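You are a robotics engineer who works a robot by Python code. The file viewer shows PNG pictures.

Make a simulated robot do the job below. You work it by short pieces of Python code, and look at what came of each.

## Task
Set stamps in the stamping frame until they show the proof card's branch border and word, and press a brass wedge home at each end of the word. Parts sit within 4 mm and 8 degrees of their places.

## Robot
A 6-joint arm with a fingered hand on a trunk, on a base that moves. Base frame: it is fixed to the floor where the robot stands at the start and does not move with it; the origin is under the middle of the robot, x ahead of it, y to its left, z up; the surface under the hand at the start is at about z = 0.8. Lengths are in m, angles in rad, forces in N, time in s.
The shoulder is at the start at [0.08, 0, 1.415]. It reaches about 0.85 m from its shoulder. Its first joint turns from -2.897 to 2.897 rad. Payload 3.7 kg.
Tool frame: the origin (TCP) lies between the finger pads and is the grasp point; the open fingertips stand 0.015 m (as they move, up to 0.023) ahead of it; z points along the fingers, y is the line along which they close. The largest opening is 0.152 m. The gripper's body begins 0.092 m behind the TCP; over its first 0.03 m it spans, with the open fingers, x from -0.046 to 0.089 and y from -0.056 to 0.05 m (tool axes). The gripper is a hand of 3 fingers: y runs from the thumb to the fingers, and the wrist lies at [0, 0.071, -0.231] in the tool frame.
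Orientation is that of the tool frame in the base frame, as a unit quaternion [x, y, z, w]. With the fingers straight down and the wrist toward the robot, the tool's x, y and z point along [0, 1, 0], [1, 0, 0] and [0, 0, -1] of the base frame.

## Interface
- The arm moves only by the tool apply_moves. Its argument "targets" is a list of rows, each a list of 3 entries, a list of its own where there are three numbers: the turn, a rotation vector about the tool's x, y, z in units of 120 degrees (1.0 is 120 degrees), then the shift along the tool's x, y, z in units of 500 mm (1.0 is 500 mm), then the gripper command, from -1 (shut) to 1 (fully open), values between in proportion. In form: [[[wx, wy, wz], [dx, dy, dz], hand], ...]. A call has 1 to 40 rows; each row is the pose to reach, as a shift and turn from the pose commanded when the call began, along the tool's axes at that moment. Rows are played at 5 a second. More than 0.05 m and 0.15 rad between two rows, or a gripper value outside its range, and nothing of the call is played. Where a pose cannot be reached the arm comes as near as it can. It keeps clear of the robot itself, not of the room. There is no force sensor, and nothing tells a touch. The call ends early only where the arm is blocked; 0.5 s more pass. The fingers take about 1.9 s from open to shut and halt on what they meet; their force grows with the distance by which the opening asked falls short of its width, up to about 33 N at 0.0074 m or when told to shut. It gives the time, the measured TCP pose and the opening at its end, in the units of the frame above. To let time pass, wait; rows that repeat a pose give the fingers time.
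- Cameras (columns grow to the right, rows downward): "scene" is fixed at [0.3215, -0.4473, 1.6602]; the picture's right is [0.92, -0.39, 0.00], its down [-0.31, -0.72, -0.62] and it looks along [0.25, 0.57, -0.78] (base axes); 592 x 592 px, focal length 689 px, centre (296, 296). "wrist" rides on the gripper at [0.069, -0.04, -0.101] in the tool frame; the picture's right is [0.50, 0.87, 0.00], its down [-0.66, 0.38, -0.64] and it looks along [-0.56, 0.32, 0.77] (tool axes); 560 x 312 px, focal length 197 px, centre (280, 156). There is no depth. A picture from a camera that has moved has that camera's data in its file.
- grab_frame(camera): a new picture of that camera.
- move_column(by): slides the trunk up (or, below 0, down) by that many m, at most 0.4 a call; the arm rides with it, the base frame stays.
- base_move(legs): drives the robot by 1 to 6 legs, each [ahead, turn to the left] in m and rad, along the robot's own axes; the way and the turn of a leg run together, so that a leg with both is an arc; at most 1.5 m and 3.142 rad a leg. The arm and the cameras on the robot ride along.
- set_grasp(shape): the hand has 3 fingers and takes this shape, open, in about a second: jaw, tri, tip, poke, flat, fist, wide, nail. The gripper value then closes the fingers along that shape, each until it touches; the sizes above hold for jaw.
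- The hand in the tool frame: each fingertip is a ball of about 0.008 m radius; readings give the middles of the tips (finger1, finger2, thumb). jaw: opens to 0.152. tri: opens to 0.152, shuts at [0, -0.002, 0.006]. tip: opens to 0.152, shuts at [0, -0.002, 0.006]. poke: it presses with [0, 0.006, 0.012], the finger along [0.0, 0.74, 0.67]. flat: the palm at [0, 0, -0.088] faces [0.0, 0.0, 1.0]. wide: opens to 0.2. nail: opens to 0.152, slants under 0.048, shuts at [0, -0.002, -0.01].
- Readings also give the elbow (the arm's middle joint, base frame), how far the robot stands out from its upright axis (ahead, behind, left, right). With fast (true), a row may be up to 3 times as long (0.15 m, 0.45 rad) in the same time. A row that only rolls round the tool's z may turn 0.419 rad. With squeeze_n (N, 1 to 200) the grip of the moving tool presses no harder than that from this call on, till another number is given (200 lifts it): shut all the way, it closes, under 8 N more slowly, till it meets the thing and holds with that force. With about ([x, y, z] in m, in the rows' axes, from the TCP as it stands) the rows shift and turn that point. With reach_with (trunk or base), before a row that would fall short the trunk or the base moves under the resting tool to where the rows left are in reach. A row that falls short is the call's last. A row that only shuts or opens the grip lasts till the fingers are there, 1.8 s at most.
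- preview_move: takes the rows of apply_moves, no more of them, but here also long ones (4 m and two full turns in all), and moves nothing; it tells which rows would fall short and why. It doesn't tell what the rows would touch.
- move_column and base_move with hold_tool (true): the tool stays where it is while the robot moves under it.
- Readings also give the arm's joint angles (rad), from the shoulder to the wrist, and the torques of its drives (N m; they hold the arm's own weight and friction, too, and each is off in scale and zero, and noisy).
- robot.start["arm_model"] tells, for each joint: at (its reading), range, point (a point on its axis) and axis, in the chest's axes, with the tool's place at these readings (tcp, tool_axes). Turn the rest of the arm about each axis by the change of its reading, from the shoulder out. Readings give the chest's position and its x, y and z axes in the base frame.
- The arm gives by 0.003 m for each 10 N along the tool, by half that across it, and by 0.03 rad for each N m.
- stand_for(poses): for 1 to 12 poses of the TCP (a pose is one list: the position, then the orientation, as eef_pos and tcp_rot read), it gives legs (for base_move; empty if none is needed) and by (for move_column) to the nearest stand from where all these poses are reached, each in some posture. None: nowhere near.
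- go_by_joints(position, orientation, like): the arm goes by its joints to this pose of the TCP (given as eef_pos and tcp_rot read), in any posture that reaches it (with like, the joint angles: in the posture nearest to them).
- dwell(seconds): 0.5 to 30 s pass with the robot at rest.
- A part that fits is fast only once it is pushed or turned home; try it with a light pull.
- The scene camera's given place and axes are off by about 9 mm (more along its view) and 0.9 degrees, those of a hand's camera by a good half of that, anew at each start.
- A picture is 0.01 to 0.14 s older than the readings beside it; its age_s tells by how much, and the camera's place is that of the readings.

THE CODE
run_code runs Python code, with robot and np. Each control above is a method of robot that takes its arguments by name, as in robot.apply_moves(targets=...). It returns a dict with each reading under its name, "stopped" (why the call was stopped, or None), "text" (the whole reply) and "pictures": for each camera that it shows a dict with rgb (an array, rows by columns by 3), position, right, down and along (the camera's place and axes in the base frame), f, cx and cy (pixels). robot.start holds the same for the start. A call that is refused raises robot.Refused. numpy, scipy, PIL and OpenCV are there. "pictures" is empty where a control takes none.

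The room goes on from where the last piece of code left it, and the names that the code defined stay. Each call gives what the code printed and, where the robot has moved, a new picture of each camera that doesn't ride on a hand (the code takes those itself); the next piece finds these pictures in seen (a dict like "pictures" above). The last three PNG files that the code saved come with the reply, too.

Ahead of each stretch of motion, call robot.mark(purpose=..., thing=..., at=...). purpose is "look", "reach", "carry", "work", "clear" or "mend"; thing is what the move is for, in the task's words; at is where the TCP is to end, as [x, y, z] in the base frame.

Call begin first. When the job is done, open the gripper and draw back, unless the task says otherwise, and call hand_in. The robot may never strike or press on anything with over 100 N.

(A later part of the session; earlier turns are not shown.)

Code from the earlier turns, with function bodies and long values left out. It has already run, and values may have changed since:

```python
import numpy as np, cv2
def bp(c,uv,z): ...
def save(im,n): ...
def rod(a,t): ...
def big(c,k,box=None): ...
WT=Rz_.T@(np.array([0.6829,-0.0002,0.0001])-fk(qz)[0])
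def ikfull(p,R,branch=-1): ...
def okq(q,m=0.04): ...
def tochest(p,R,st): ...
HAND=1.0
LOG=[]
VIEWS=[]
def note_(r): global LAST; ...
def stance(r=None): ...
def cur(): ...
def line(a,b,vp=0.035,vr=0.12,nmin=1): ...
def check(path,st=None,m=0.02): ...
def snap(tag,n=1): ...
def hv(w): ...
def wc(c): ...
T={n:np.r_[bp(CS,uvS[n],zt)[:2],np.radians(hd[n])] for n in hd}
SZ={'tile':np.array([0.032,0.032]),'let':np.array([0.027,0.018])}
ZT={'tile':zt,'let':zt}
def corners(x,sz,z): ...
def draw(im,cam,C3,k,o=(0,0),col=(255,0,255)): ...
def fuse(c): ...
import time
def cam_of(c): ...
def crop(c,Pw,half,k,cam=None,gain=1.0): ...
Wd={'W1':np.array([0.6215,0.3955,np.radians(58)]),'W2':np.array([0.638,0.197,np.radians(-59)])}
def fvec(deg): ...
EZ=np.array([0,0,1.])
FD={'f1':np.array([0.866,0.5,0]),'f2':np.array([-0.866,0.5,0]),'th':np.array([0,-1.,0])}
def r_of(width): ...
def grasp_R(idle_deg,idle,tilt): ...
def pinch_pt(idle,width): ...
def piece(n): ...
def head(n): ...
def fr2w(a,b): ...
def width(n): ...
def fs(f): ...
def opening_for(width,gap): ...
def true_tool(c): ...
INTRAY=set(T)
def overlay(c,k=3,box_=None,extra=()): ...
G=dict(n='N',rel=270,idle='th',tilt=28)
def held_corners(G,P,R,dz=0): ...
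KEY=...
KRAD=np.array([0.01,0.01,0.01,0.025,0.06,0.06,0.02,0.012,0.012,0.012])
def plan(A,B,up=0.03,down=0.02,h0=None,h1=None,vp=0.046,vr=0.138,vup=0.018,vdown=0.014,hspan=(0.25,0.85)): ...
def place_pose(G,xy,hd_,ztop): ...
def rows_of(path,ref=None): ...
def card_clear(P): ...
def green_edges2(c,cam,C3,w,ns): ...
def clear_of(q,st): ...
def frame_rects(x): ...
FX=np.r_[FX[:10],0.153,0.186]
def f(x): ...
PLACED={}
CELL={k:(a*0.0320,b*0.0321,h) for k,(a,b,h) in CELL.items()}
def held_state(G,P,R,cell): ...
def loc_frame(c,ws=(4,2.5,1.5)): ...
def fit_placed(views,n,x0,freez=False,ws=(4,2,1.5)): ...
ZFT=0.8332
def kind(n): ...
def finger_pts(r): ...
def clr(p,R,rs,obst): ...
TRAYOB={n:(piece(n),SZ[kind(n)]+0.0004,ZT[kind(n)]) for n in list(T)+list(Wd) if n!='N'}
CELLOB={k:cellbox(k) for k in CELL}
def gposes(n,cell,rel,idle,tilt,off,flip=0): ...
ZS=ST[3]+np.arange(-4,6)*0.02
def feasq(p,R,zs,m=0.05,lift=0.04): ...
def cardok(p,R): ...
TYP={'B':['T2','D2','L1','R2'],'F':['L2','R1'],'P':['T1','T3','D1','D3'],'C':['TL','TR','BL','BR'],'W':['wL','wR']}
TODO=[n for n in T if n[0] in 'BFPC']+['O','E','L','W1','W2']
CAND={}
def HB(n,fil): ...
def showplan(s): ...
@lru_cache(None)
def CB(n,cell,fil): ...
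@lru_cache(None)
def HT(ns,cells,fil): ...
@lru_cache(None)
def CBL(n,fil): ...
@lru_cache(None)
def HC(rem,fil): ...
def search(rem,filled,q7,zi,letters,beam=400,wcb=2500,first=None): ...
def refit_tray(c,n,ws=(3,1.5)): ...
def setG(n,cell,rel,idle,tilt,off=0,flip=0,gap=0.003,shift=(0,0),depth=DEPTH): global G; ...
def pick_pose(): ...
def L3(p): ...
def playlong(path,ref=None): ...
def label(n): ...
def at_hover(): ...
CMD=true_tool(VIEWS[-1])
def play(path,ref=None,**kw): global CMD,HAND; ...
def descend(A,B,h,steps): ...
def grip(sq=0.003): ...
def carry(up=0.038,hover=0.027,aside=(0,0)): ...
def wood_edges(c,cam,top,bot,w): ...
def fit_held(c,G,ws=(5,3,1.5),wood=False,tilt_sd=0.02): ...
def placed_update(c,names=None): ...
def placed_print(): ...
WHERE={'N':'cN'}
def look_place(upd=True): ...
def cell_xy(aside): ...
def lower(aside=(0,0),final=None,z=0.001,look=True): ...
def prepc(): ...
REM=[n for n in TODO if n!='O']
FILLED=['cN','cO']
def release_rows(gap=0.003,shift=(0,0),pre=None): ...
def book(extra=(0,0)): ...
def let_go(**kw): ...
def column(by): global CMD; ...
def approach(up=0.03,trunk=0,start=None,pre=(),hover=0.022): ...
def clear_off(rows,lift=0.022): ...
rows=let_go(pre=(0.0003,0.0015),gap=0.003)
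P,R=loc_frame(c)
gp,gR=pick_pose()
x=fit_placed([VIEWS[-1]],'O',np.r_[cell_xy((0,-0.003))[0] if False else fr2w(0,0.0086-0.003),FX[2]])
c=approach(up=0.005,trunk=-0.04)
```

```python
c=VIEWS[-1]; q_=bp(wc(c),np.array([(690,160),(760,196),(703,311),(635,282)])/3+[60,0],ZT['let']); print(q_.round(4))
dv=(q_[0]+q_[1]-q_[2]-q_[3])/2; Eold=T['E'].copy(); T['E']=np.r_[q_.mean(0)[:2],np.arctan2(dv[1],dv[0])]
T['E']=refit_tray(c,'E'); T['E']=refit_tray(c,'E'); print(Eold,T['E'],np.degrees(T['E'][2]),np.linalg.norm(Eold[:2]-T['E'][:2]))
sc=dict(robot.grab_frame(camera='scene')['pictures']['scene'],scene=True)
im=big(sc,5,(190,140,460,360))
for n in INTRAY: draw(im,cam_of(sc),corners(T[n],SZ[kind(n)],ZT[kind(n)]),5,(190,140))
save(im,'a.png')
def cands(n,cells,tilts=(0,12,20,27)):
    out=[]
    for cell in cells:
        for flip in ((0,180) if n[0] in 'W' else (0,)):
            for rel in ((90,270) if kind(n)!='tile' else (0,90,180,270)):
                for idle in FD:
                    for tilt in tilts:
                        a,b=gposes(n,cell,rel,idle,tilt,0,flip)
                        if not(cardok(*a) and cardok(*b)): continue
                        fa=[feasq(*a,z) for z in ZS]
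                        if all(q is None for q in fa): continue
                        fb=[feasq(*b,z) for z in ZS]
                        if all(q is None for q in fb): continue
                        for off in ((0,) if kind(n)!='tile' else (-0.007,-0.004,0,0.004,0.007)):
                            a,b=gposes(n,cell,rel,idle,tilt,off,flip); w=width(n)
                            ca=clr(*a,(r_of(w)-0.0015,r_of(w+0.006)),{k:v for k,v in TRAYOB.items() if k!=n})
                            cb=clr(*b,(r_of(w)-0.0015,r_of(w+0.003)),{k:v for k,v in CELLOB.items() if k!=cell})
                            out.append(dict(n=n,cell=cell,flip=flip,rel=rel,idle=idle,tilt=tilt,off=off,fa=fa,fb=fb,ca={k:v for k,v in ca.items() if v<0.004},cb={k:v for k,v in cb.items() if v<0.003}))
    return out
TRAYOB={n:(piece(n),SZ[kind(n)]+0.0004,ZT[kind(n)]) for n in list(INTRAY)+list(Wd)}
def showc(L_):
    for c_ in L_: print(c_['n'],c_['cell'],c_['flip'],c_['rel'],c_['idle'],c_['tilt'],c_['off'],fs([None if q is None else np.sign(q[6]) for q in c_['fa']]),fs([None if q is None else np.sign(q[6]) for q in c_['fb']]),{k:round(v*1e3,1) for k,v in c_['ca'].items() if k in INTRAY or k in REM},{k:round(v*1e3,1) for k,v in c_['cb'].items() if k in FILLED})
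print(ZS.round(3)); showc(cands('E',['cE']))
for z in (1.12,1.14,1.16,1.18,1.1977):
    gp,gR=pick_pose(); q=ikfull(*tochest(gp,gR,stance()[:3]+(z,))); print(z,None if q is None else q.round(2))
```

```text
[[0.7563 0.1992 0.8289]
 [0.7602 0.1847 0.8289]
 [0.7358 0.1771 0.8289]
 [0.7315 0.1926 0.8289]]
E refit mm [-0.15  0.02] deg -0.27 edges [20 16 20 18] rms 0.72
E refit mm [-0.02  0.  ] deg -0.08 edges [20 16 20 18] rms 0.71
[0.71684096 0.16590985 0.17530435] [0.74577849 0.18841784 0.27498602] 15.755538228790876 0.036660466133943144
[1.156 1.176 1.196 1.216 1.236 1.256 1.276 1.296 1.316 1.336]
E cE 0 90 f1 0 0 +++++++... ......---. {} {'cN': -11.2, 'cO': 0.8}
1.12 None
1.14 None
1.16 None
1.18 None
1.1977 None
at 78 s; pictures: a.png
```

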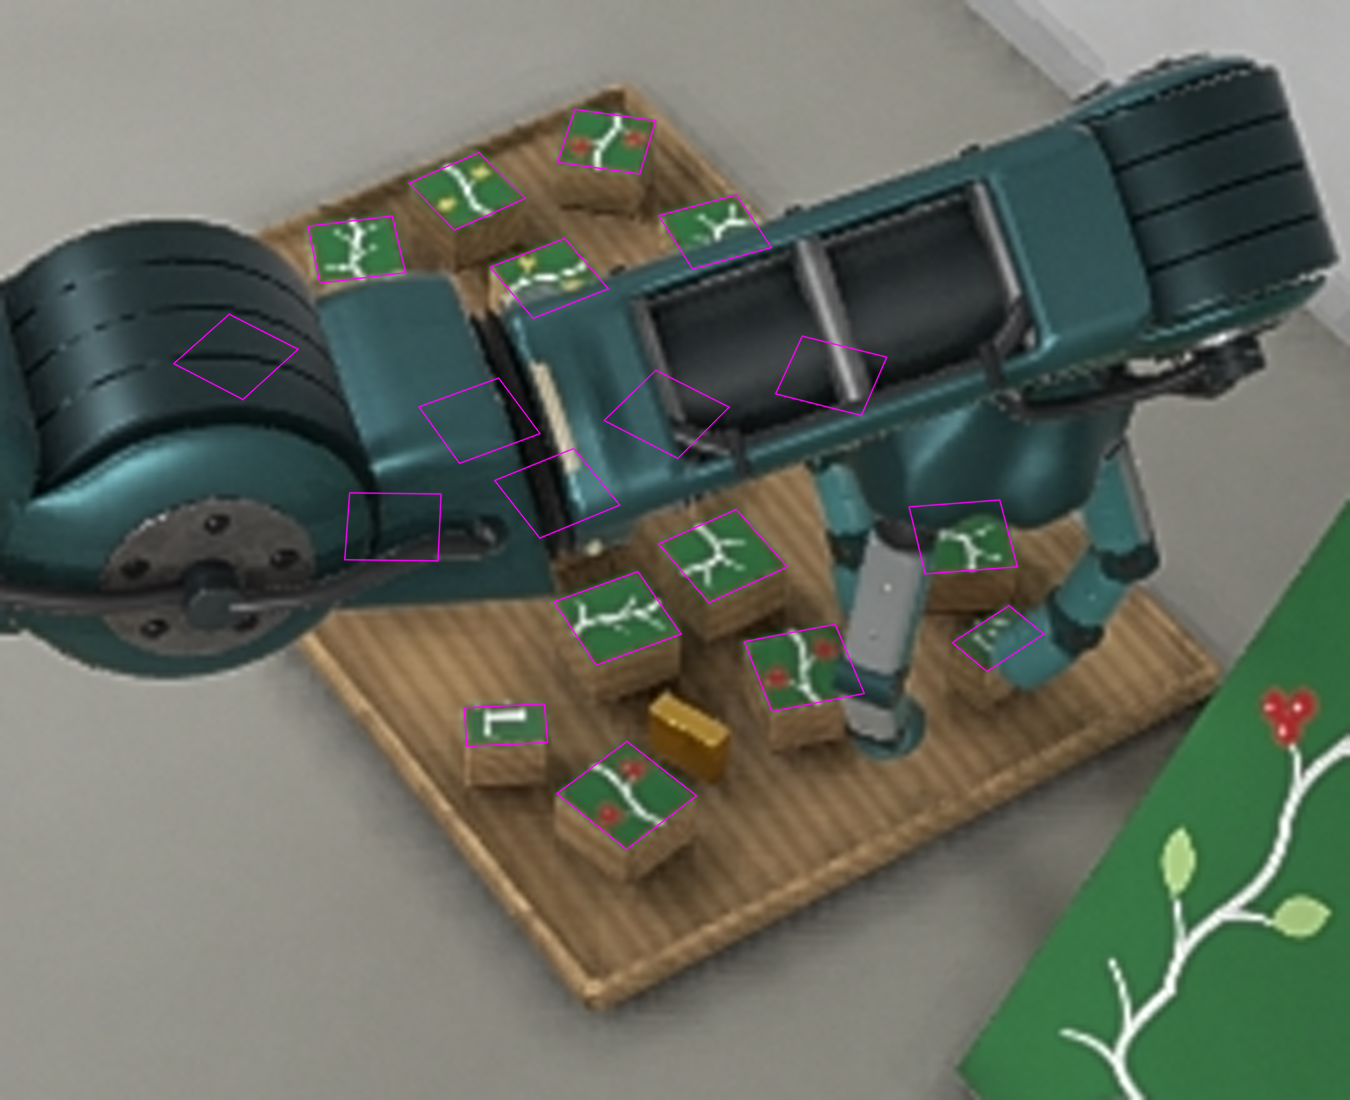

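```python
def pick_pose():
    n=G['n']; h=head(n); c_=np.r_[piece(n)[:2],ZT[kind(n)]-G['depth']]+G['off']*fvec(h+G['rel'])
    R=grasp_R(h+G['rel']+G.get('yaw',0),G['idle'],G['tilt']); R=rod(fvec(h+G['rel']),np.radians(G.get('lean',0)))@R
    return c_-R@pinch_pt(G['idle'],width(n)),R
print(stance())
for yaw in (0,-4,-7):
    for lean in (-2,-3,-4,-5):
        G['yaw']=yaw; G['lean']=lean; gp,gR=pick_pose(); s=''
        for z in (1.12,1.14,1.16,1.18,1.1977):
            q=ikfull(*tochest(gp,gR,stance()[:3]+(z,))); s+='  --------- ' if q is None else ' %.2f/%.2f '%(q[3],q[5])
        print(yaw,lean,s,'card %.3f %.3f'%tuple(min(card_clear(k)-r_ for k,r_ in zip(gp+dz*EZ+KEY@gR.T,KRAD)) for dz in(0,0.03)),(gp+gR@WT).round(3))
```

```text
(0.0708, 0.1734, np.float64(0.16636522182663802), 1.1977)
0 -2   ---------   ---------   ---------   ---------   ---------  card 0.015 0.029 [0.754 0.13  1.061]
0 -3  0.37/-1.85   ---------   ---------   ---------   ---------  card 0.016 0.031 [0.75  0.129 1.061]
0 -4  0.50/-1.90  0.43/-1.84   ---------   ---------   ---------  card 0.018 0.032 [0.746 0.127 1.061]
0 -5  0.58/-1.92  0.53/-1.88  0.46/-1.82   ---------   ---------  card 0.020 0.034 [0.742 0.126 1.061]
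-4 -2  0.37/-1.82   ---------   ---------   ---------   ---------  card 0.017 0.031 [0.75  0.129 1.061]
-4 -3  0.50/-1.87  0.43/-1.81   ---------   ---------   ---------  card 0.018 0.032 [0.746 0.128 1.061]
-4 -4  0.58/-1.89  0.53/-1.84  0.46/-1.79  0.25/-1.67   ---------  card 0.020 0.034 [0.742 0.127 1.061]
-4 -5  0.65/-1.91  0.61/-1.86  0.55/-1.81  0.46/-1.75   ---------  card 0.022 0.036 [0.738 0.125 1.06 ]
-7 -2  0.48/-1.84  0.40/-1.78   ---------   ---------   ---------  card 0.018 0.032 [0.747 0.128 1.061]
-7 -3  0.57/-1.86  0.51/-1.82  0.43/-1.75   ---------   ---------  card 0.020 0.034 [0.743 0.127 1.061]
-7 -4  0.64/-1.88  0.59/-1.84  0.53/-1.79  0.43/-1.72   ---------  card 0.022 0.035 [0.739 0.126 1.06 ]
-7 -5  0.69/-1.89  0.66/-1.85  0.61/-1.80  0.53/-1.75  0.43/-1.68  card 0.024 0.037 [0.735 0.125 1.06 ]
at 78 s; pictures: none, as the robot has not moved
```

```python
G['yaw']=-5; G['lean']=-3.5; G['depth']=0.0045; G['gap']=0.0035
gp,gR=pick_pose(); B=(gp+(0.021+0.058)*EZ,gR,hv(opening_for(0.026,0.0035)) if False else HAND)
path=line((*CMD,HAND),B,vp=0.022); bad,qs=check(path); print(bad,[q.round(2)[[3,5]].tolist() for q in qs],[round(clear_of(q,stance())[0],3) for q in qs])
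print(robot.preview_move(targets=rows_of(path,CMD))['text'])
if not bad:
    robot.mark(purpose='reach',thing='stamp E',at=L3(gp))
    r=play(path); column(-0.058); c=at_hover()
```

```text
[] [[0.66, -1.91], [0.63, -1.9], [0.6, -1.89], [0.57, -1.88]] [np.float64(0.038), np.float64(0.047), np.float64(0.059), np.float64(0.068)]
every row is in reach
fingertips at the last pose, as now bent (base frame): [[0.768, 0.191, 0.903], [0.721, 0.181, 0.9], [0.737, 0.227, 0.902]]
t 79.6 stopped None lag mm [-1.4  1.7  0.1] [-0.005  0.001 -0.003] w 0.0391 q [0.265, 1.204, 0.0, 0.618, 0.73, -1.901, 1.48] chest z 1.1976
trunk 1.1393 None lag [-1.8 -0.1  0.9]
localize n 320 rms 0.43 d [ 0.0012 -0.0002  0.0002 -0.0008 -0.0005  0.0013]
E refit mm [ 0.03 -0.02] deg -0.04 edges [20 13 13  8] rms 0.52
hover offset mm [-1.  -0.7 21.2] rot [-0.0033 -0.0021  0.0007]
at 81 s; pictures: scene, a.png
```

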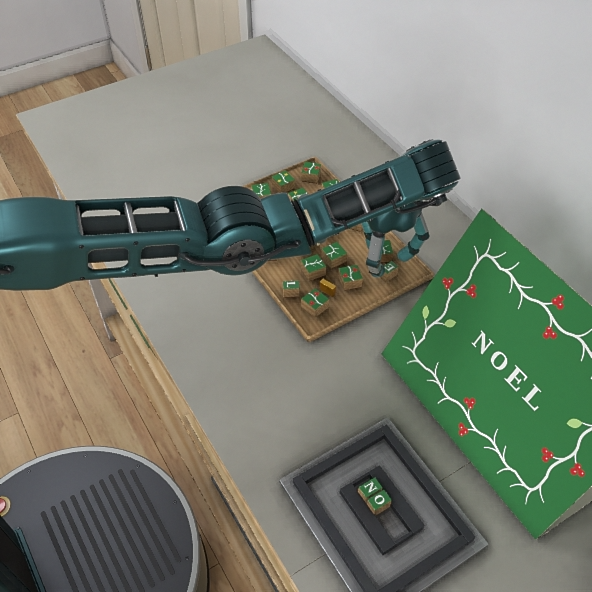

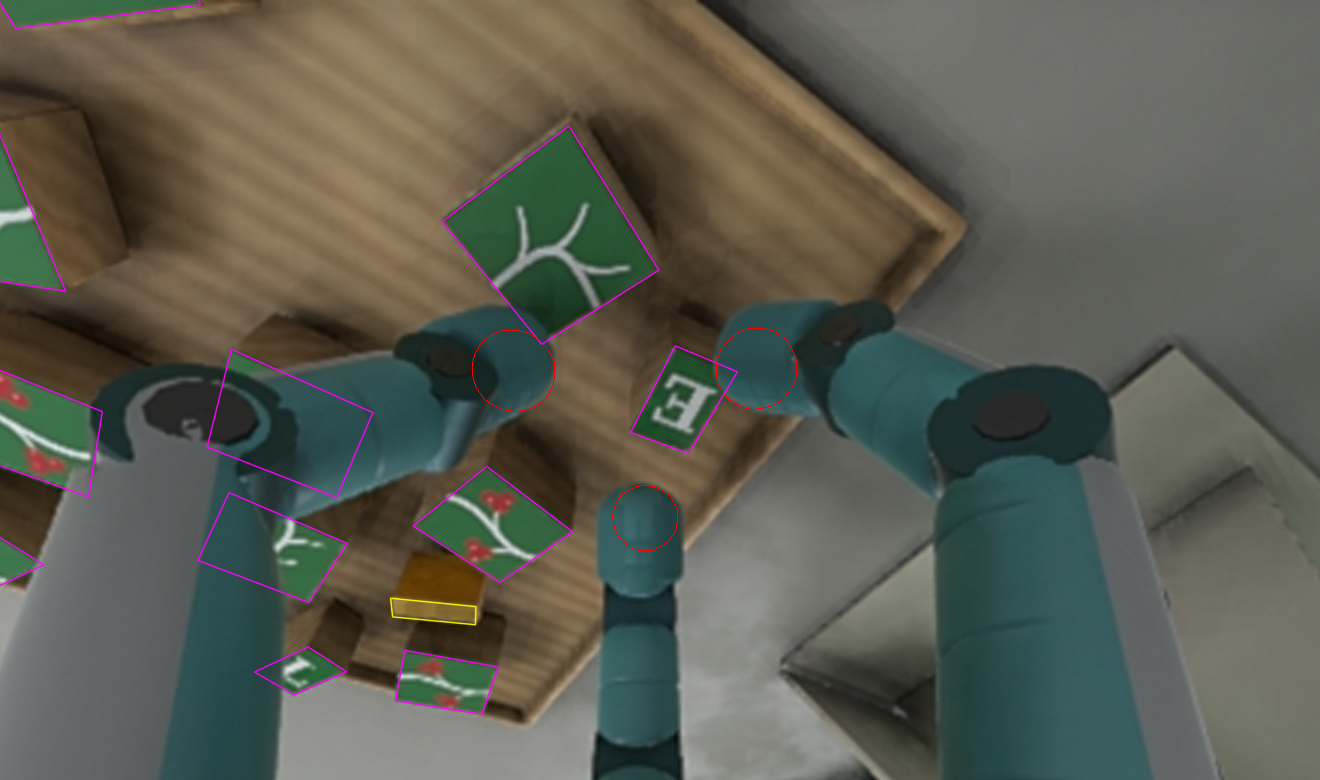

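```python
TRAYOB={n:(piece(n),SZ[kind(n)]+0.0004,ZT[kind(n)]) for n in list(INTRAY)+list(Wd)}
def pick_clear():
    gp,gR=pick_pose(); w=width(G['n'])
    ca=clr(gp+G['shift'],gR,(r_of(w)-0.0015,r_of(w+2*G['gap'])),{k:v for k,v in TRAYOB.items() if k!=G['n'] and (k in INTRAY or k in REM)})
    return {k:round(v*1e3,1) for k,v in ca.items() if v<0.005}
print(pick_clear(),T['C2'],T['E'])
gp,gR=pick_pose(); print((gp+gR@np.array([0,-0.0276,0.006])).round(4),corners(T['C2'],SZ['tile'],0).round(4))
G0=dict(G)
for yaw in (0,5,10,15):
    for lean in (-4,-6):
        G['yaw']=yaw; G['lean']=lean; gp,gR=pick_pose(); q=ikfull(*tochest(gp,gR,stance())); print(yaw,lean,pick_clear(),None if q is None else q.round(2))
G=G0
L_=[c_ for c_ in cands('C2',TYP['C']) if c_['off']==0 and c_['fa'][0] is not None]; showc(L_)
```

```text
{'C2': -10.0} [ 0.75668808  0.23339858 -0.30705384] [0.74581003 0.18839321 0.27435072]
[0.7384 0.2274 0.8246] [[0.7762 0.2435 0.    ]
 [0.7466 0.2529 0.    ]
 [0.7372 0.2233 0.    ]
 [0.7668 0.2139 0.    ]]
0 -4 {'C2': -7.3} [ 0.26  1.24  0.    0.45  0.7  -1.85  1.32]
0 -6 {'C2': -7.2} [ 0.27  1.17  0.    0.62  0.72 -1.9   1.36]
5 -4 {'C2': -4.5} None
5 -6 {'C2': -4.5} [ 0.27  1.21  0.    0.53  0.7  -1.91  1.25]
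10 -4 {'C2': -1.5} None
10 -6 {'C2': -1.5} [ 0.26  1.27  0.    0.4   0.66 -1.91  1.14]
15 -4 {'C2': 1.6} None
15 -6 {'C2': 1.5} None
C2 TL 0 0 th 0 0 -------... ++++++++++ {'E': 0.1} {}
C2 TL 0 0 th 12 0 ---------- .+++++++++ {'E': 0.2} {}
C2 TL 0 0 th 20 0 ---------- ..++++++++ {'E': 0.3} {}
C2 TL 0 90 f2 0 0 ----...... .........+ {} {}
C2 TL 0 90 f2 12 0 --------.. .........+ {} {}
C2 TL 0 90 f2 20 0 ---------. .........+ {} {}
C2 TL 0 90 f2 27 0 ---------- ........++ {} {}
C2 TL 0 180 f1 0 0 -......... .--------- {'C3': 2.5, 'E': -2.1} {}
C2 TL 0 180 f2 0 0 +++++++++. ........++ {'C3': 2.5, 'E': -4.1} {}
C2 TR 0 0 f1 12 0 ++........ ++++++.... {'E': 0.2} {}
C2 TR 0 0 f1 20 0 +++++++... +++++++++. {'E': 0.3} {}
C2 TR 0 0 f1 27 0 ++++++++++ ++++++++++ {'E': 0.2} {}
C2 TR 0 0 th 0 0 -------... ------.... {'E': 0.1} {}
C2 TR 0 0 th 12 0 ---------- ---------. {'E': 0.2} {}
C2 TR 0 0 th 20 0 ---------- ---------- {'E': 0.3} {}
C2 TR 0 90 f2 12 0 --------.. -------... {} {}
C2 TR 0 90 f2 20 0 ---------. ---------. {} {}
C2 TR 0 90 f2 27 0 ---------- ---------- {} {}
C2 TR 0 90 th 0 0 +......... +++++..... {} {}
C2 TR 0 90 th 12 0 +++....... ++++++++.. {} {}
C2 TR 0 180 f2 0 0 +++++++++. ++++++++++ {'C3': 2.5, 'E': -4.1} {}
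C2 TR 0 180 f2 12 0 +......... +++++..... {'E': -5.5} {}
C2 BL 0 180 f1 0 0 -......... .......+++ {'C3': 2.5, 'E': -2.1} {}
C2 BR 0 90 th 0 0 +......... ---------- {} {}
C2 BR 0 90 th 12 0 +++....... ---------- {} {}
C2 BR 0 180 f2 0 0 +++++++++. ---------- {'C3': 2.5, 'E': -4.1} {}
C2 BR 0 180 f2 12 0 +......... ---------- {'E': -5.5} {}
at 81 s; pictures: none, as the robot has not moved
```

```python
GE=dict(G)
def feas_report():
    a,b=gposes(G['n'],G['cell'],G['rel'],G['idle'],G['tilt'],G['off']); st=stance(); w=width(G['n'])
    for nm,(p,R) in(('pick',pick_pose()),('place',b)):
        for dz in(0,0.04):
            q=ikfull(*tochest(p+dz*EZ,R,st)); print(nm,dz,None if q is None else (q.round(2).tolist(),bool(okq(q,0.04)),np.round(clear_of(q,st)[:3],3).tolist()))
    ob={n:(x,SZ[kind(n)]+0.0004,ZFT) for n,x in PLACED.items()}
    print('tray',pick_clear(),'frame',{k:round(v*1e3,1) for k,v in clr(*b,(r_of(w)-0.0015,r_of(w+0.003)),ob).items() if v<0.005})
for t in (0,8,12):
    setG('C2','TR',90,'th',t,depth=0.004); feas_report()
```

```text
pick 0 ([0.18, 1.16, 0.0, 0.65, 0.66, -1.57, 1.95], True, [0.062, 0.786, 1.034])
pick 0.04 ([0.18, 1.2, 0.0, 0.71, 0.67, -1.65, 2.01], True, [0.076, 0.826, 1.048])
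place 0 ([0.97, 1.07, 0.0, 0.88, 0.55, -1.5, 2.28], True, [0.045, 0.792, 1.005])
place 0.04 ([0.97, 1.12, 0.0, 0.91, 0.55, -1.58, 2.33], True, [0.065, 0.832, 1.022])
tray {} frame {}
pick 0 ([0.23, 1.09, 0.0, 0.75, 0.81, -1.58, 1.94], True, [0.04, 0.788, 1.014])
pick 0.04 ([0.23, 1.14, 0.0, 0.81, 0.81, -1.65, 2.01], True, [0.054, 0.828, 1.028])
place 0 ([1.02, 0.98, 0.0, 1.03, 0.68, -1.49, 2.27], True, [0.054, 0.794, 0.977])
place 0.04 ([1.02, 1.03, 0.0, 1.07, 0.67, -1.56, 2.33], True, [0.074, 0.834, 0.994])
tray {} frame {}
pick 0 ([0.26, 1.07, 0.0, 0.78, 0.88, -1.58, 1.92], True, [0.031, 0.789, 1.006])
pick 0.04 ([0.26, 1.11, 0.0, 0.84, 0.88, -1.65, 2.0], True, [0.046, 0.829, 1.019])
place 0 ([1.05, 0.94, 0.0, 1.09, 0.74, -1.48, 2.27], True, [0.056, 0.795, 0.966])
place 0.04 ([1.05, 0.99, 0.0, 1.13, 0.74, -1.55, 2.33], True, [0.076, 0.835, 0.982])
tray {} frame {}
at 81 s; pictures: none, as the robot has not moved
```

```python
setG('C2','TR',90,'th',0,depth=0.0035,gap=0.0035)
gp,gR=pick_pose(); ho=hv(opening_for(0.031,0.0035))
path=line((*CMD,HAND),(gp+0.023*EZ,gR,ho),vp=0.022,vr=0.12); print(check(path)[0],min((p+finger_pts(0.028)@R.T)[:,2].min() for p,R,h in path))
robot.mark(purpose='reach',thing='corner stamp',at=L3(gp))
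r=play(path); c=at_hover()
def sane():
    P,R=true_tool(VIEWS[-1]); gp,gR=pick_pose(); n=G['n']
    e=green_edges2(VIEWS[-1],wc(VIEWS[-1]),corners(T[n],SZ[kind(n)],ZT[kind(n)]),1.2,20)
    return len(e)>=15 and np.linalg.norm((P-gp)[:2])<0.006 and min(list(pick_clear().values())+[9])>0.5
if sane(): c=grip()
```

```text
[] 0.8439973306512468
t 82.5 stopped None lag mm [-2.4  1.8 -0.2] [ 0.004 -0.001 -0.002] w 0.0454 q [0.18, 1.168, 0.0, 0.721, 0.667, -1.634, 1.997] chest z 1.1394
localize n 394 rms 0.41 d [ 0.0014 -0.0003  0.0002 -0.0013  0.0001  0.0012]
C2 refit mm [0.12 0.01] deg -0.03 edges [20 17 12 10] rms 0.50
hover offset mm [-2.  -0.2 22.5] rot [0.0014 0.0009 0.0004]
t 84.5 stopped None lag mm [-2.1  0.2 -2.4] [ 0.003  0.    -0.004] w 0.0349 q [0.18, 1.159, 0.0, 0.646, 0.667, -1.569, 1.943] chest z 1.1394
localize n 296 rms 0.41 d [ 0.0012 -0.0009 -0.0008 -0.0012  0.      0.0007]
grip err mm [ 0.5 -0.7 -1.7] [ 0.0019 -0.0003  0.0031] tips [[0.0227, 0.0138, 0.0072], [-0.0229, 0.0126, 0.0053], [0.0004, -0.0258, 0.006]]
held: edges [24 21 21 11] 0 shift mm [ 0.56  0.86 -0.07] turn deg [ 0.42 -0.42 -0.98] rms 0.41
at 85 s; pictures: scene, a.png, b.png
```

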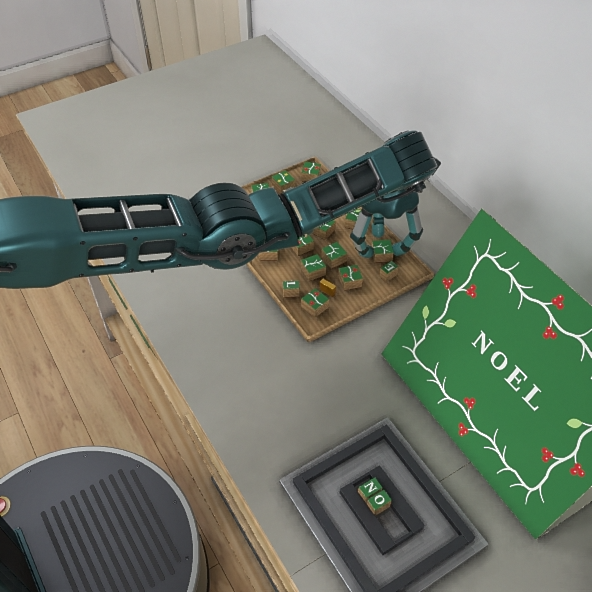

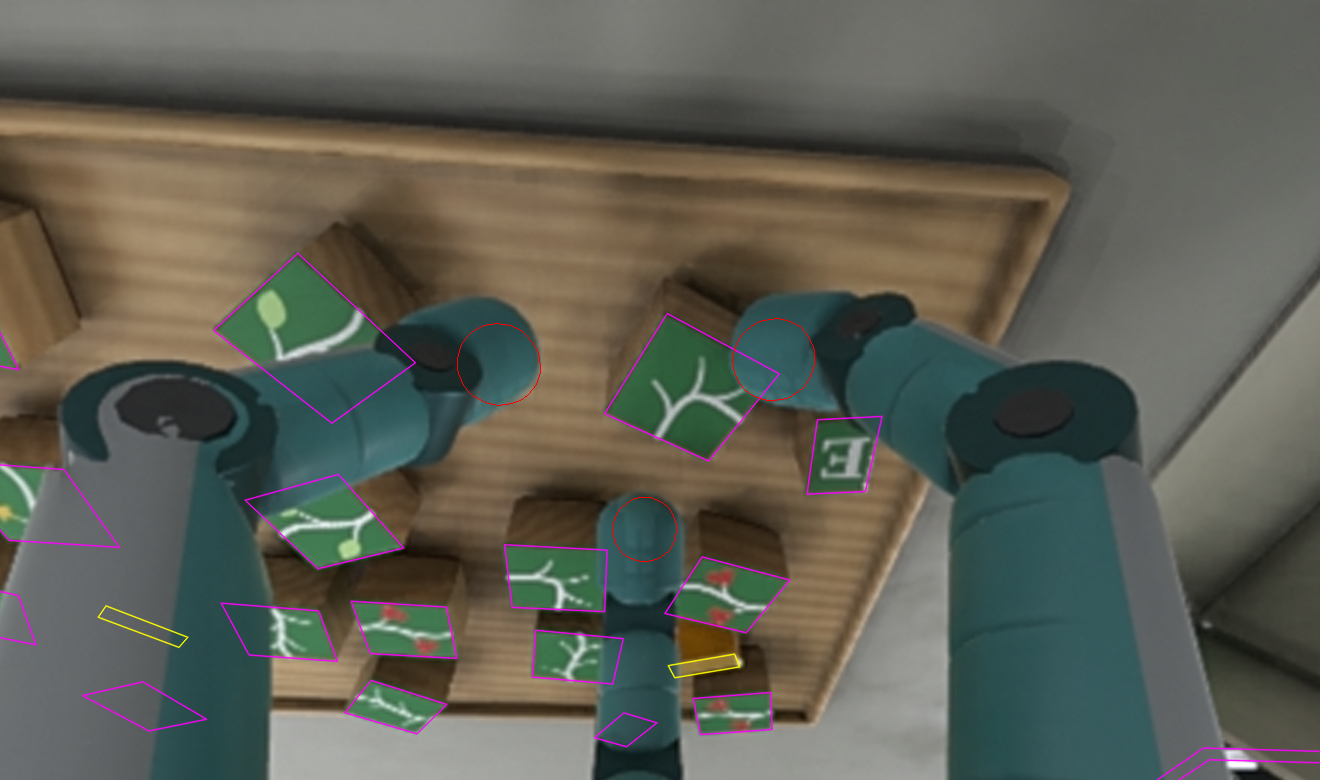

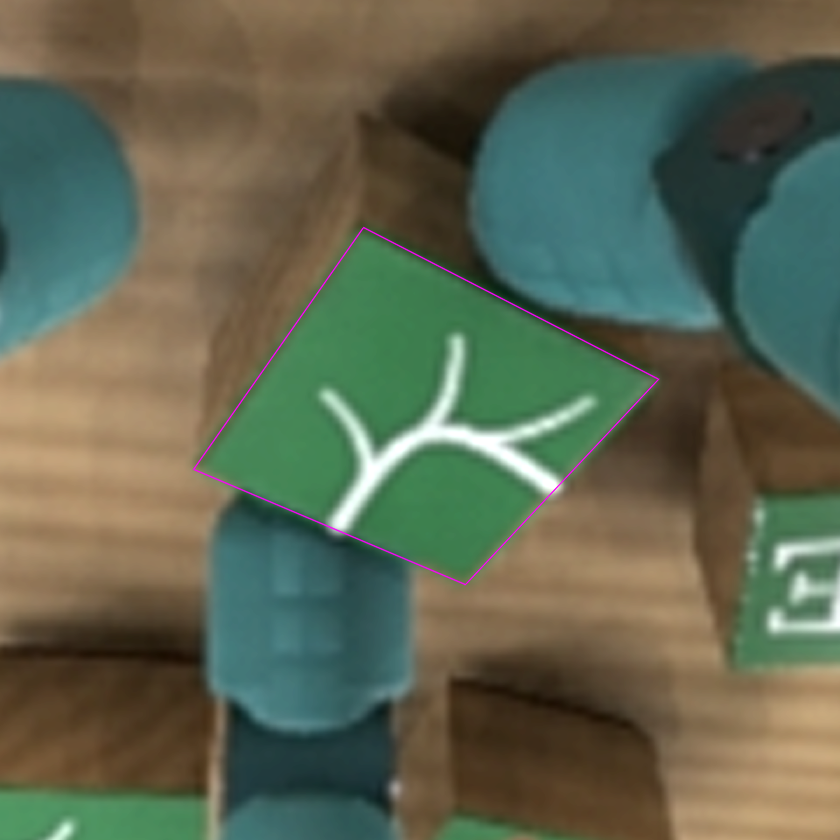

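```python
for k in ('TL','TR','BL','BR'):
    a,b,h=CELL[k]; CELL[k]=(np.sign(a)*0.0482,np.sign(b)*0.0646,h)
for k in ('L1','L2','R1','R2'):
    a,b,h=CELL[k]; CELL[k]=(np.sign(a)*0.0160,np.sign(b)*0.0640,h)
for k in ('T1','T2','T3','D1','D2','D3'):
    a,b,h=CELL[k]; CELL[k]=(np.sign(a)*0.0479,np.sign(b)*0.0323,h)
def carry(up=0.038,hover=0.027,aside=(0,0),trunk=0):
    G['H0']=G['H']
    xy,hd_=cell_xy(aside); B=place_pose(G,xy,hd_,ZFT+hover-min(trunk,0)); dn=max(0.012,0.039-hover) if trunk>=0 else 0.002
    path,bad=plan(CMD,B,up=up,down=dn); kw={}
    if len(path)>40:
        path,bad=plan(CMD,B,up=up,down=dn,vr=0.138*(len(path)-6)/32.5); kw=dict(fast=True)
    assert not bad and len(path)<=40
    robot.mark(purpose='carry',thing=label(G['n']),at=L3(B[0]-hover*EZ))
    r=play(path,**kw); assert r['stopped'] is None
    if trunk<0: column(trunk)
    return look_place()
def look_place(upd=True,ws=(3,2,1.2),tilt_sd=0.04):
    c=fuse(snap(G['n']+' place',2)); P,R=loc_frame(c)
    if G['n'][0]!='W': G['H']=fit_held(c,G,ws=ws,wood=True,tilt_sd=tilt_sd)
    held_state(G,P,R,G['cell'])
    if upd: placed_update(c)
    placed_print()
    C=held_corners(G,P,R); k=6; im,o=crop(c,held_corners(G,P,R,-0.02).mean(0),80,k,gain=1.4); cam=wc(c)
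    draw(im,cam,C,k,o); draw(im,cam,held_corners(G,P,R,-0.0203),k,o,(0,255,255))
    for Cf in frame_rects(FX)[:3]: draw(im,cam,Cf,k,o,(255,128,0))
    for n,x in PLACED.items(): draw(im,cam,corners(x,SZ[kind(n)],ZFT),k,o,(255,255,0))
    for p_ in G.get('pts',[]): cv2.circle(im,tuple(np.round((p_-o)*k).astype(int)),1,(255,0,0),-1)
    save(im,'a.png'); return c
c=carry(hover=0.016)
```

```text
plan rows 22 card 0.043 low(mid) 0.836 elbow 1.015 bad [] qend [ 0.98  1.1   0.    0.86  0.56 -1.53  2.27]
t 89.2 stopped None lag mm [-1.7 -1.2 -1.7] [-0.002 -0.001 -0.003] w 0.0354 q [0.979, 1.103, 0.0, 0.852, 0.562, -1.532, 2.269] chest z 1.1394
frame loc n 116 133 rms 0.35 d [-0.      0.      0.0001 -0.0011  0.001   0.0009]
held: edges [21 21 21 10] 10 shift mm [ 0.25  0.35 -0.17] turn deg [-0.37  0.1  -0.14] rms 0.54
stamp vs cell: top mm [-1.34 -1.55] foot mm [-1.53 -1.51] ztop 0.8483 turn -0.02 lean 0.53
placed: N(-0.2,-0.8,-0.1) O(-0.2,-2.8,0.3)
at 89 s; pictures: scene, a.png
```

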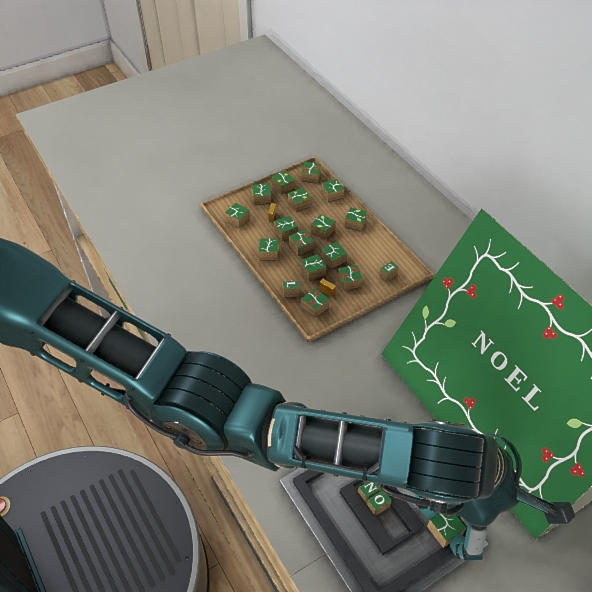

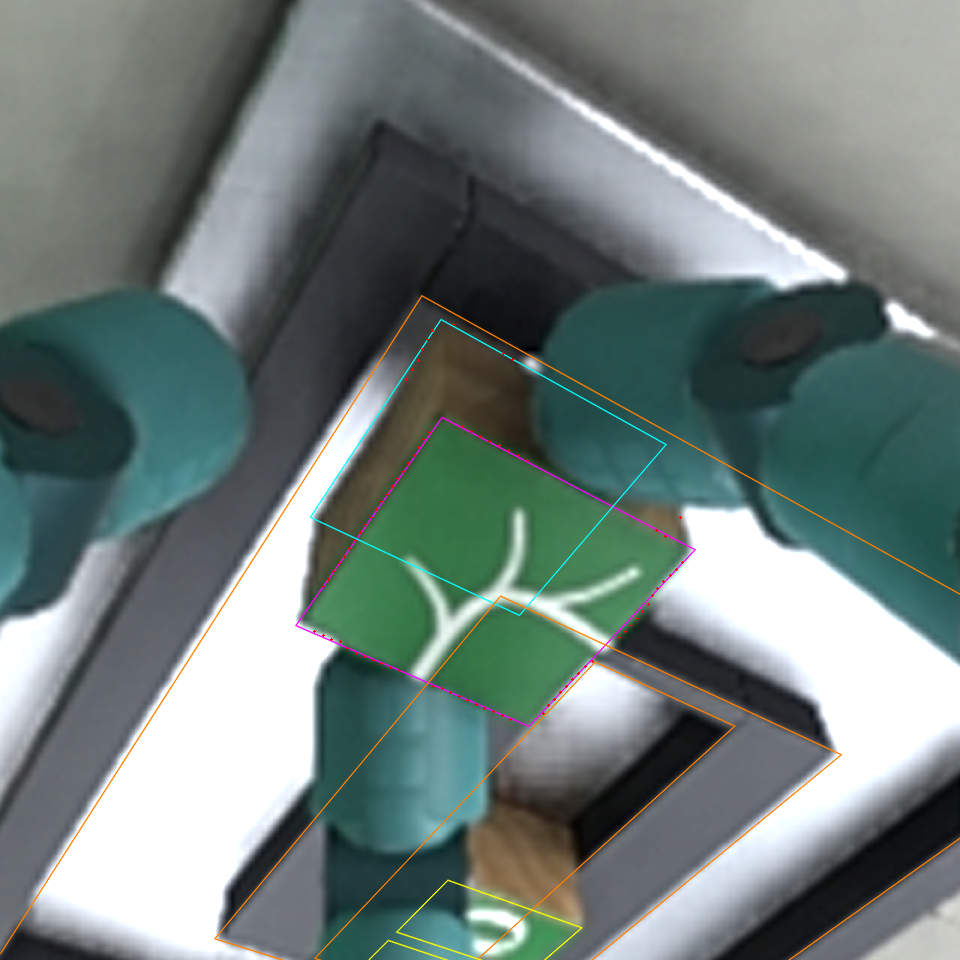

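```python
def lower(aside=(0,0),final=None,z=0.001,look=True):
    P,R=true_tool(VIEWS[-1]); xy,hd_=cell_xy(aside); B=place_pose(G,xy,hd_,ZFT+z); dz=P[2]-B[0][2]
    hs=[dz-0.001,dz-0.004,0.017,0.011,0.007,0.003,0] if dz>0.022 else [dz-0.0005,dz-0.002]+[h for h in(0.011,0.007,0.003,0) if h<dz-0.004]
    path=[(B[0]+h*EZ,B[1],HAND) for h in hs]
    if final is not None:
        B2=place_pose(G,cell_xy(final)[0],hd_,ZFT+z); path+=[(0.5*(B[0]+B2[0]),B[1],HAND),(B2[0],B[1],HAND)]
    r=play(path,ref=(P,R)); print('torques',r['joint torques'])
    G['H0']=G['H']
    return look_place(upd=False,ws=(2,1.2),tilt_sd=0.02)
c=lower(z=0.0028)
```

```text
t 90.8 stopped None lag mm [ 0.  -2.2  0. ] [-0.004  0.002  0.003] w 0.0348 q [0.976, 1.082, 0.0, 0.852, 0.564, -1.508, 2.257] chest z 1.1394
torques [0.23, 17.45, -0.78, 5.02, 0.2, 0.63, -0.31]
frame loc n 121 136 rms 0.37 d [ 0.0004  0.0002  0.0001 -0.0011  0.001   0.0005]
held: edges [21 21 21  9] 3 shift mm [-0.56 -0.08  0.07] turn deg [-2.46  0.68  0.41] rms 0.63
stamp vs cell: top mm [1.07 0.22] foot mm [0.1  0.45] ztop 0.8374 turn 0.32 lean 2.71
placed: N(-0.2,-0.8,-0.1) O(-0.2,-2.8,0.3)
at 91 s; pictures: scene, a.png
```

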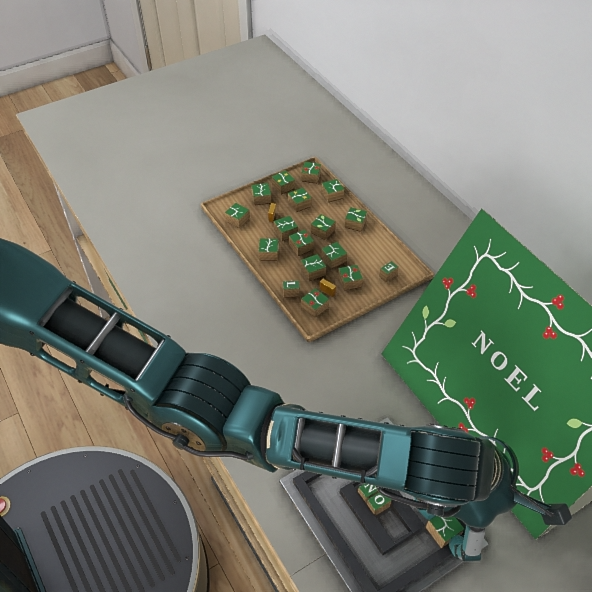

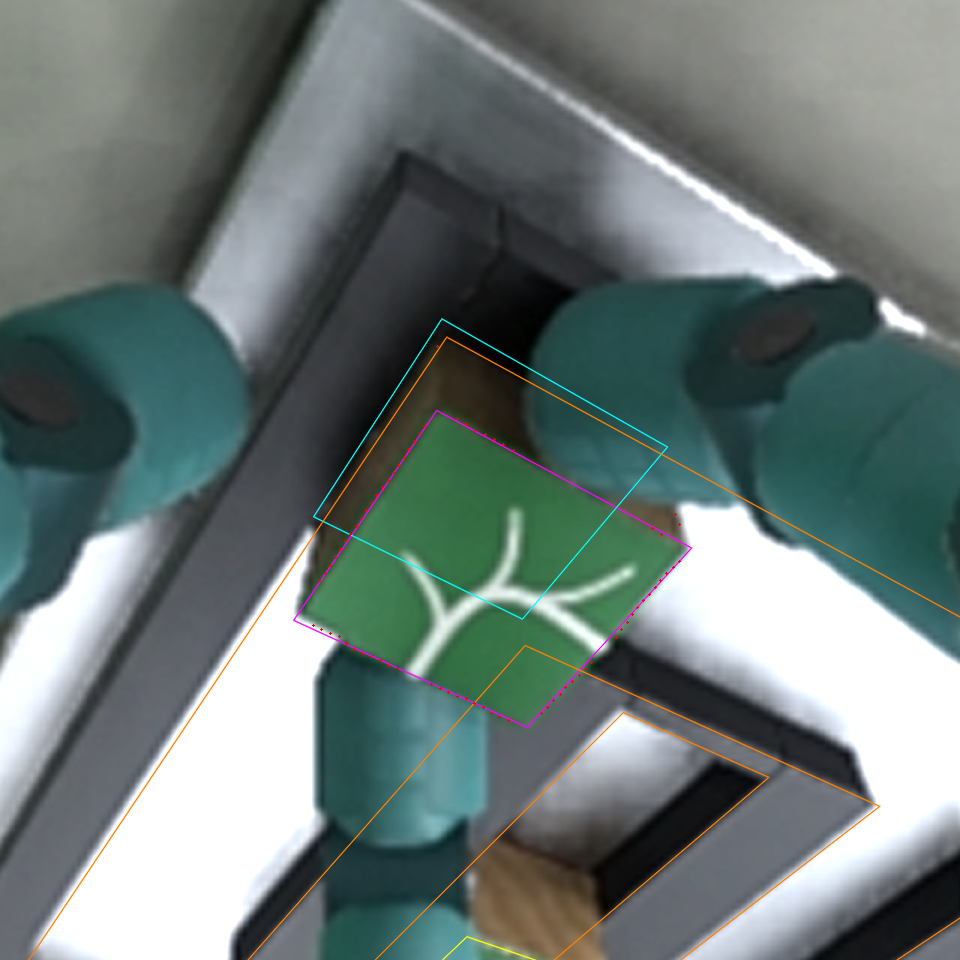

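```python
for l in LOG[-16:]: print(l['clock'],l['eef_pos'],l['joint torques'],l['fingertips'])
for l in LOG[8:13]: print(l['clock'],l['eef_pos'],l['joint torques'])
```

```text
51.7 [0.5424, -0.1453, 0.844] [-0.09, 11.1, -0.74, 5.06, -0.69, 0.55, -0.23] [[0.0205, 0.0124, 0.0061], [-0.0193, 0.0127, 0.0062], [-0.0004, -0.0223, 0.0055]]
53.7 [0.5436, -0.1445, 0.8767] [-0.86, 11.37, -0.49, 4.07, -0.63, 0.52, -0.19] [[0.0263, 0.015, 0.0062], [-0.0265, 0.0146, 0.006], [0.0003, -0.029, 0.0062]]
57.2 [0.5847, 0.3735, 0.8593] [-0.14, 10.94, -0.55, 3.94, -0.05, 0.51, -0.22] [[0.0246, 0.0142, 0.0063], [-0.0241, 0.0135, 0.0063], [-0.0003, -0.0279, 0.0059]]
59.3 [0.585, 0.3687, 0.8371] [-0.74, 11.34, -0.39, 4.35, -0.21, 0.4, -0.15] [[0.0192, 0.0108, 0.0049], [-0.0119, 0.0062, 0.0028], [0.0009, -0.0224, 0.0048]]
60.8 [0.5854, 0.3707, 0.8764] [0.19, 11.91, -0.83, 3.87, -0.14, 0.31, -0.14] [[0.0195, 0.0118, 0.0058], [-0.0178, 0.0101, 0.0049], [-0.0002, -0.0221, 0.0064]]
68.7 [0.5456, -0.1519, 0.8693] [-0.74, 15.33, -0.62, 5.01, 0.49, 0.33, -0.17] [[0.0208, 0.0113, 0.0062], [-0.0177, 0.01, 0.0065], [-0.0002, -0.0221, 0.0064]]
70.4 [0.5431, -0.1499, 0.8429] [-0.73, 13.5, -0.73, 4.15, 0.2, -0.11, -0.13] [[0.0208, 0.0113, 0.0062], [-0.0177, 0.01, 0.0065], [-0.0002, -0.0221, 0.0064]]
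73.0 [0.544, -0.1464, 0.8747] [0.05, 15.17, -0.98, 4.53, 0.51, 0.15, -0.13] [[0.0239, 0.0137, 0.0055], [-0.0238, 0.0148, 0.0057], [-0.0002, -0.0281, 0.0051]]
77.4 [0.712, 0.1777, 0.8924] [-0.23, 18.1, -0.62, 3.78, 0.59, -0.04, -0.25] [[0.0239, 0.0137, 0.0055], [-0.0238, 0.0148, 0.0057], [-0.0002, -0.0281, 0.0051]]
78.5 [0.7127, 0.1759, 0.8508] [-0.64, 16.99, -0.48, 3.93, 0.52, 0.04, -0.26] [[0.0239, 0.0137, 0.0055], [-0.0238, 0.0148, 0.0057], [-0.0002, -0.0281, 0.0051]]
79.6 [0.7418, 0.2019, 0.9096] [0.15, 18.13, -0.53, 4.42, 0.65, -0.08, -0.23] [[0.0239, 0.0137, 0.0055], [-0.0238, 0.0148, 0.0057], [-0.0002, -0.0281, 0.0051]]
80.9 [0.7411, 0.2005, 0.8524] [-0.56, 17.77, -0.82, 3.92, 0.54, 0.09, -0.26] [[0.0239, 0.0137, 0.0055], [-0.0238, 0.0148, 0.0057], [-0.0002, -0.0281, 0.0051]]
82.5 [0.7584, 0.2481, 0.8545] [-0.56, 17.88, -0.69, 4.71, 0.56, 0.28, -0.15] [[0.0271, 0.0157, 0.0059], [-0.0274, 0.0166, 0.0057], [-0.0008, -0.0311, 0.0059]]
84.5 [0.7603, 0.2471, 0.8298] [-0.21, 18.17, -0.77, 4.22, 0.5, 0.14, -0.2] [[0.0227, 0.0138, 0.0072], [-0.0229, 0.0126, 0.0053], [0.0004, -0.0258, 0.006]]
89.2 [0.6131, -0.219, 0.8483] [-0.2, 18.33, -0.7, 4.79, 0.52, 0.28, -0.18] [[0.0231, 0.0128, 0.0059], [-0.0229, 0.0126, 0.0053], [0.0004, -0.0258, 0.006]]
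90.8 [0.6156, -0.2185, 0.8375] [0.23, 17.45, -0.78, 5.02, 0.2, 0.63, -0.31] [[0.0215, 0.0129, 0.0064], [-0.0229, 0.0126, 0.0053], [0.0004, -0.0258, 0.006]]
49.3 [0.5468, -0.144, 0.8739] [-0.14, 11.19, -0.64, 4.91, -0.56, 0.73, -0.17]
50.4 [0.5432, -0.1442, 0.8549] [-0.52, 10.86, -0.61, 4.53, -0.62, 0.69, -0.21]
51.7 [0.5424, -0.1453, 0.844] [-0.09, 11.1, -0.74, 5.06, -0.69, 0.55, -0.23]
53.7 [0.5436, -0.1445, 0.8767] [-0.86, 11.37, -0.49, 4.07, -0.63, 0.52, -0.19]
57.2 [0.5847, 0.3735, 0.8593] [-0.14, 10.94, -0.55, 3.94, -0.05, 0.51, -0.22]
at 91 s; pictures: none, as the robot has not moved
```

```python
def after_release():
    c=fuse(snap(G['n']+' set',2)); P,R=loc_frame(c); n=G['n']
    if n[0]!='W':
        x=fit_placed([c],n,PLACED[n],ws=(4,2,1.5)); PLACED[n]=x[:3]; placed_update(c,[m for m in PLACED if m!=n]); placed_print()
    k=5; cam=wc(c); im,o=crop(c,np.r_[PLACED[n][:2],ZFT],80,k,gain=1.3)
    for m,x in PLACED.items(): draw(im,cam,corners(x,SZ[kind(m)],ZFT),k,o,(255,255,0))
    save(im,'b.png'); return c
clear_off(let_go(gap=0.003),0.024); c=after_release()
G=dict(GE); print(pick_clear())
c=approach(up=0.008)
```

```text
t 92.3 stopped None lag mm [-0.5 -1.1  1.6] [-0.001  0.004  0.002] w 0.0447 q [0.977, 1.107, 0.0, 0.892, 0.564, -1.56, 2.29] chest z 1.1394
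frame loc n 119 153 rms 0.34 d [ 0.     -0.0004  0.0004  0.0005  0.002   0.0002]
C2 at frame mm [ 47.14 -64.31] turn 0.55 z 0.8332 edges [[7, 8, 11, 17]] rms 0.41
placed: N(-0.2,-0.8,-0.1) O(-0.2,-2.8,0.3) C2(-1.1,0.3,0.5)
{}
plan rows 20 card 0.029 low(mid) 0.867 elbow 1.019 bad [] qend [ 0.27  1.22  0.    0.58  0.73 -1.89  1.47]
t 96.8 stopped None lag mm [-1.3 -0.8 -1. ] [ 0.005 -0.004 -0.003] w 0.0404 q [0.269, 1.215, 0.0, 0.599, 0.735, -1.899, 1.473] chest z 1.1394
localize n 278 rms 0.43 d [ 0.0002  0.0001  0.0005 -0.0008  0.0009  0.0022]
E refit mm [-0.03 -0.01] deg 0.17 edges [20 13 17 10] rms 0.60
hover offset mm [-1.7 -1.5 20.5] rot [0.0017 0.0034 0.0028]
at 97 s; pictures: scene, b.png, a.png
```

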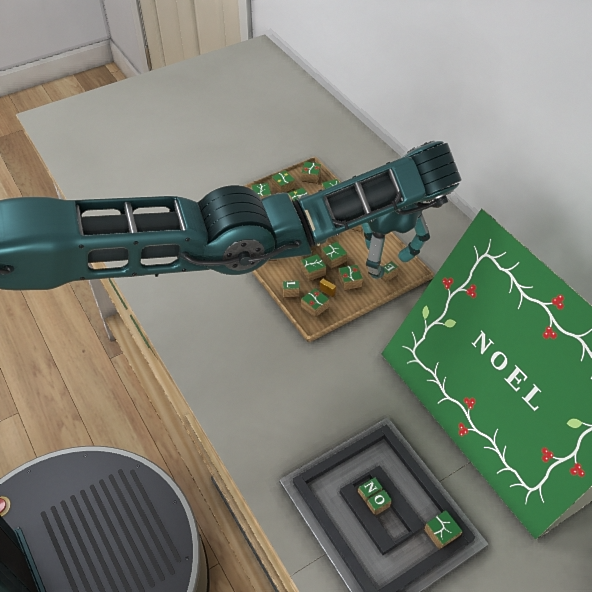

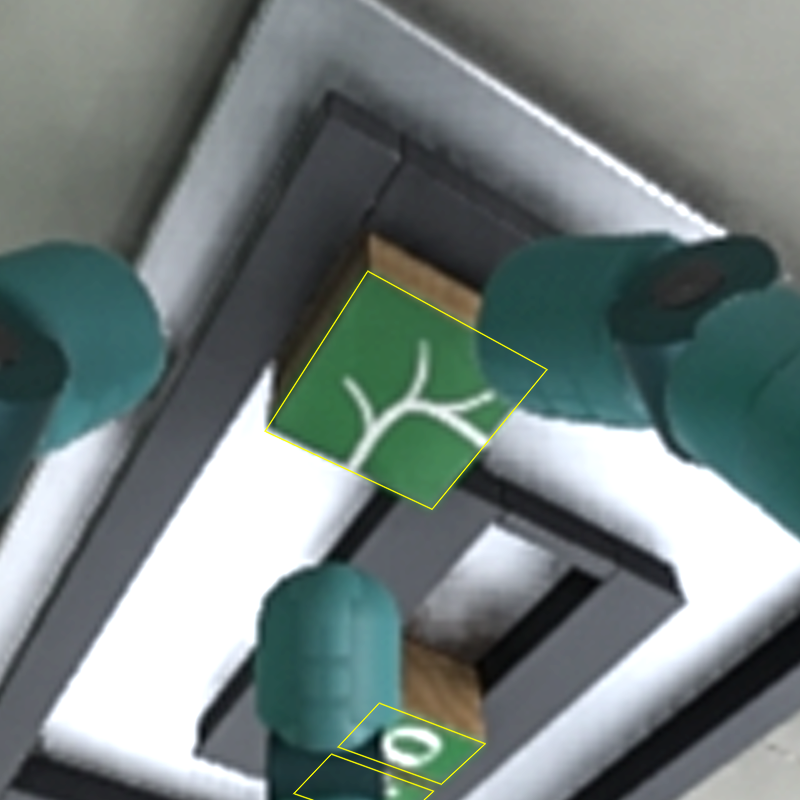

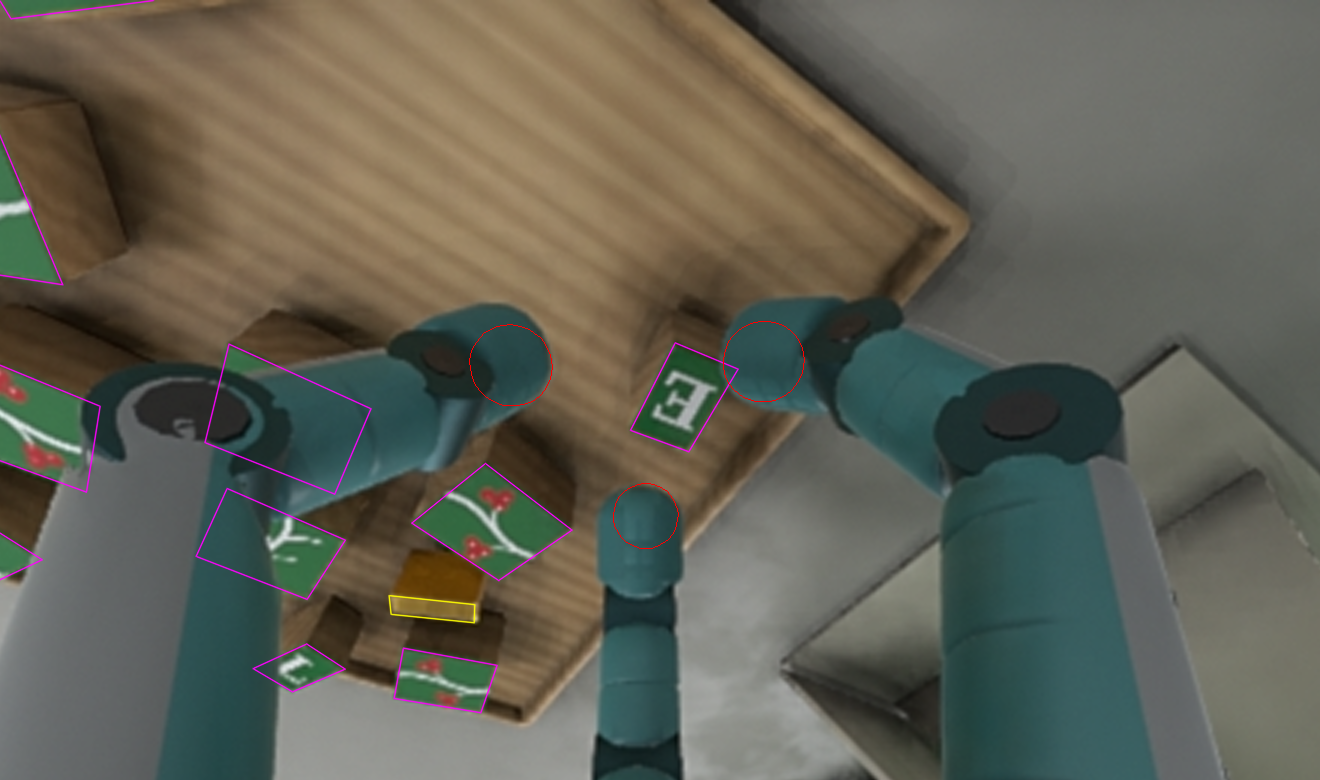

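```python
G['depth']=0.0038
if sane(): c=grip()
```

```text
t 98.6 stopped None lag mm [-1.1  0.2  0.7] [-0.     0.004 -0.002] w 0.03 q [0.264, 1.206, 0.0, 0.55, 0.719, -1.847, 1.429] chest z 1.1394
localize n 193 rms 0.42 d [ 0.0011 -0.0003  0.0003 -0.0014  0.0008  0.001 ]
grip err mm [0.8 0.6 1.1] [-0.002  -0.0052 -0.0002] tips [[0.0211, 0.0121, 0.0071], [-0.0207, 0.0122, 0.0064], [0.0003, -0.0226, 0.006]]
held: edges [22  2 22 15] 0 shift mm [-0.63 -0.56 -0.08] turn deg [-0.92  0.13 -1.5 ] rms 0.41
at 99 s; pictures: scene, b.png
```

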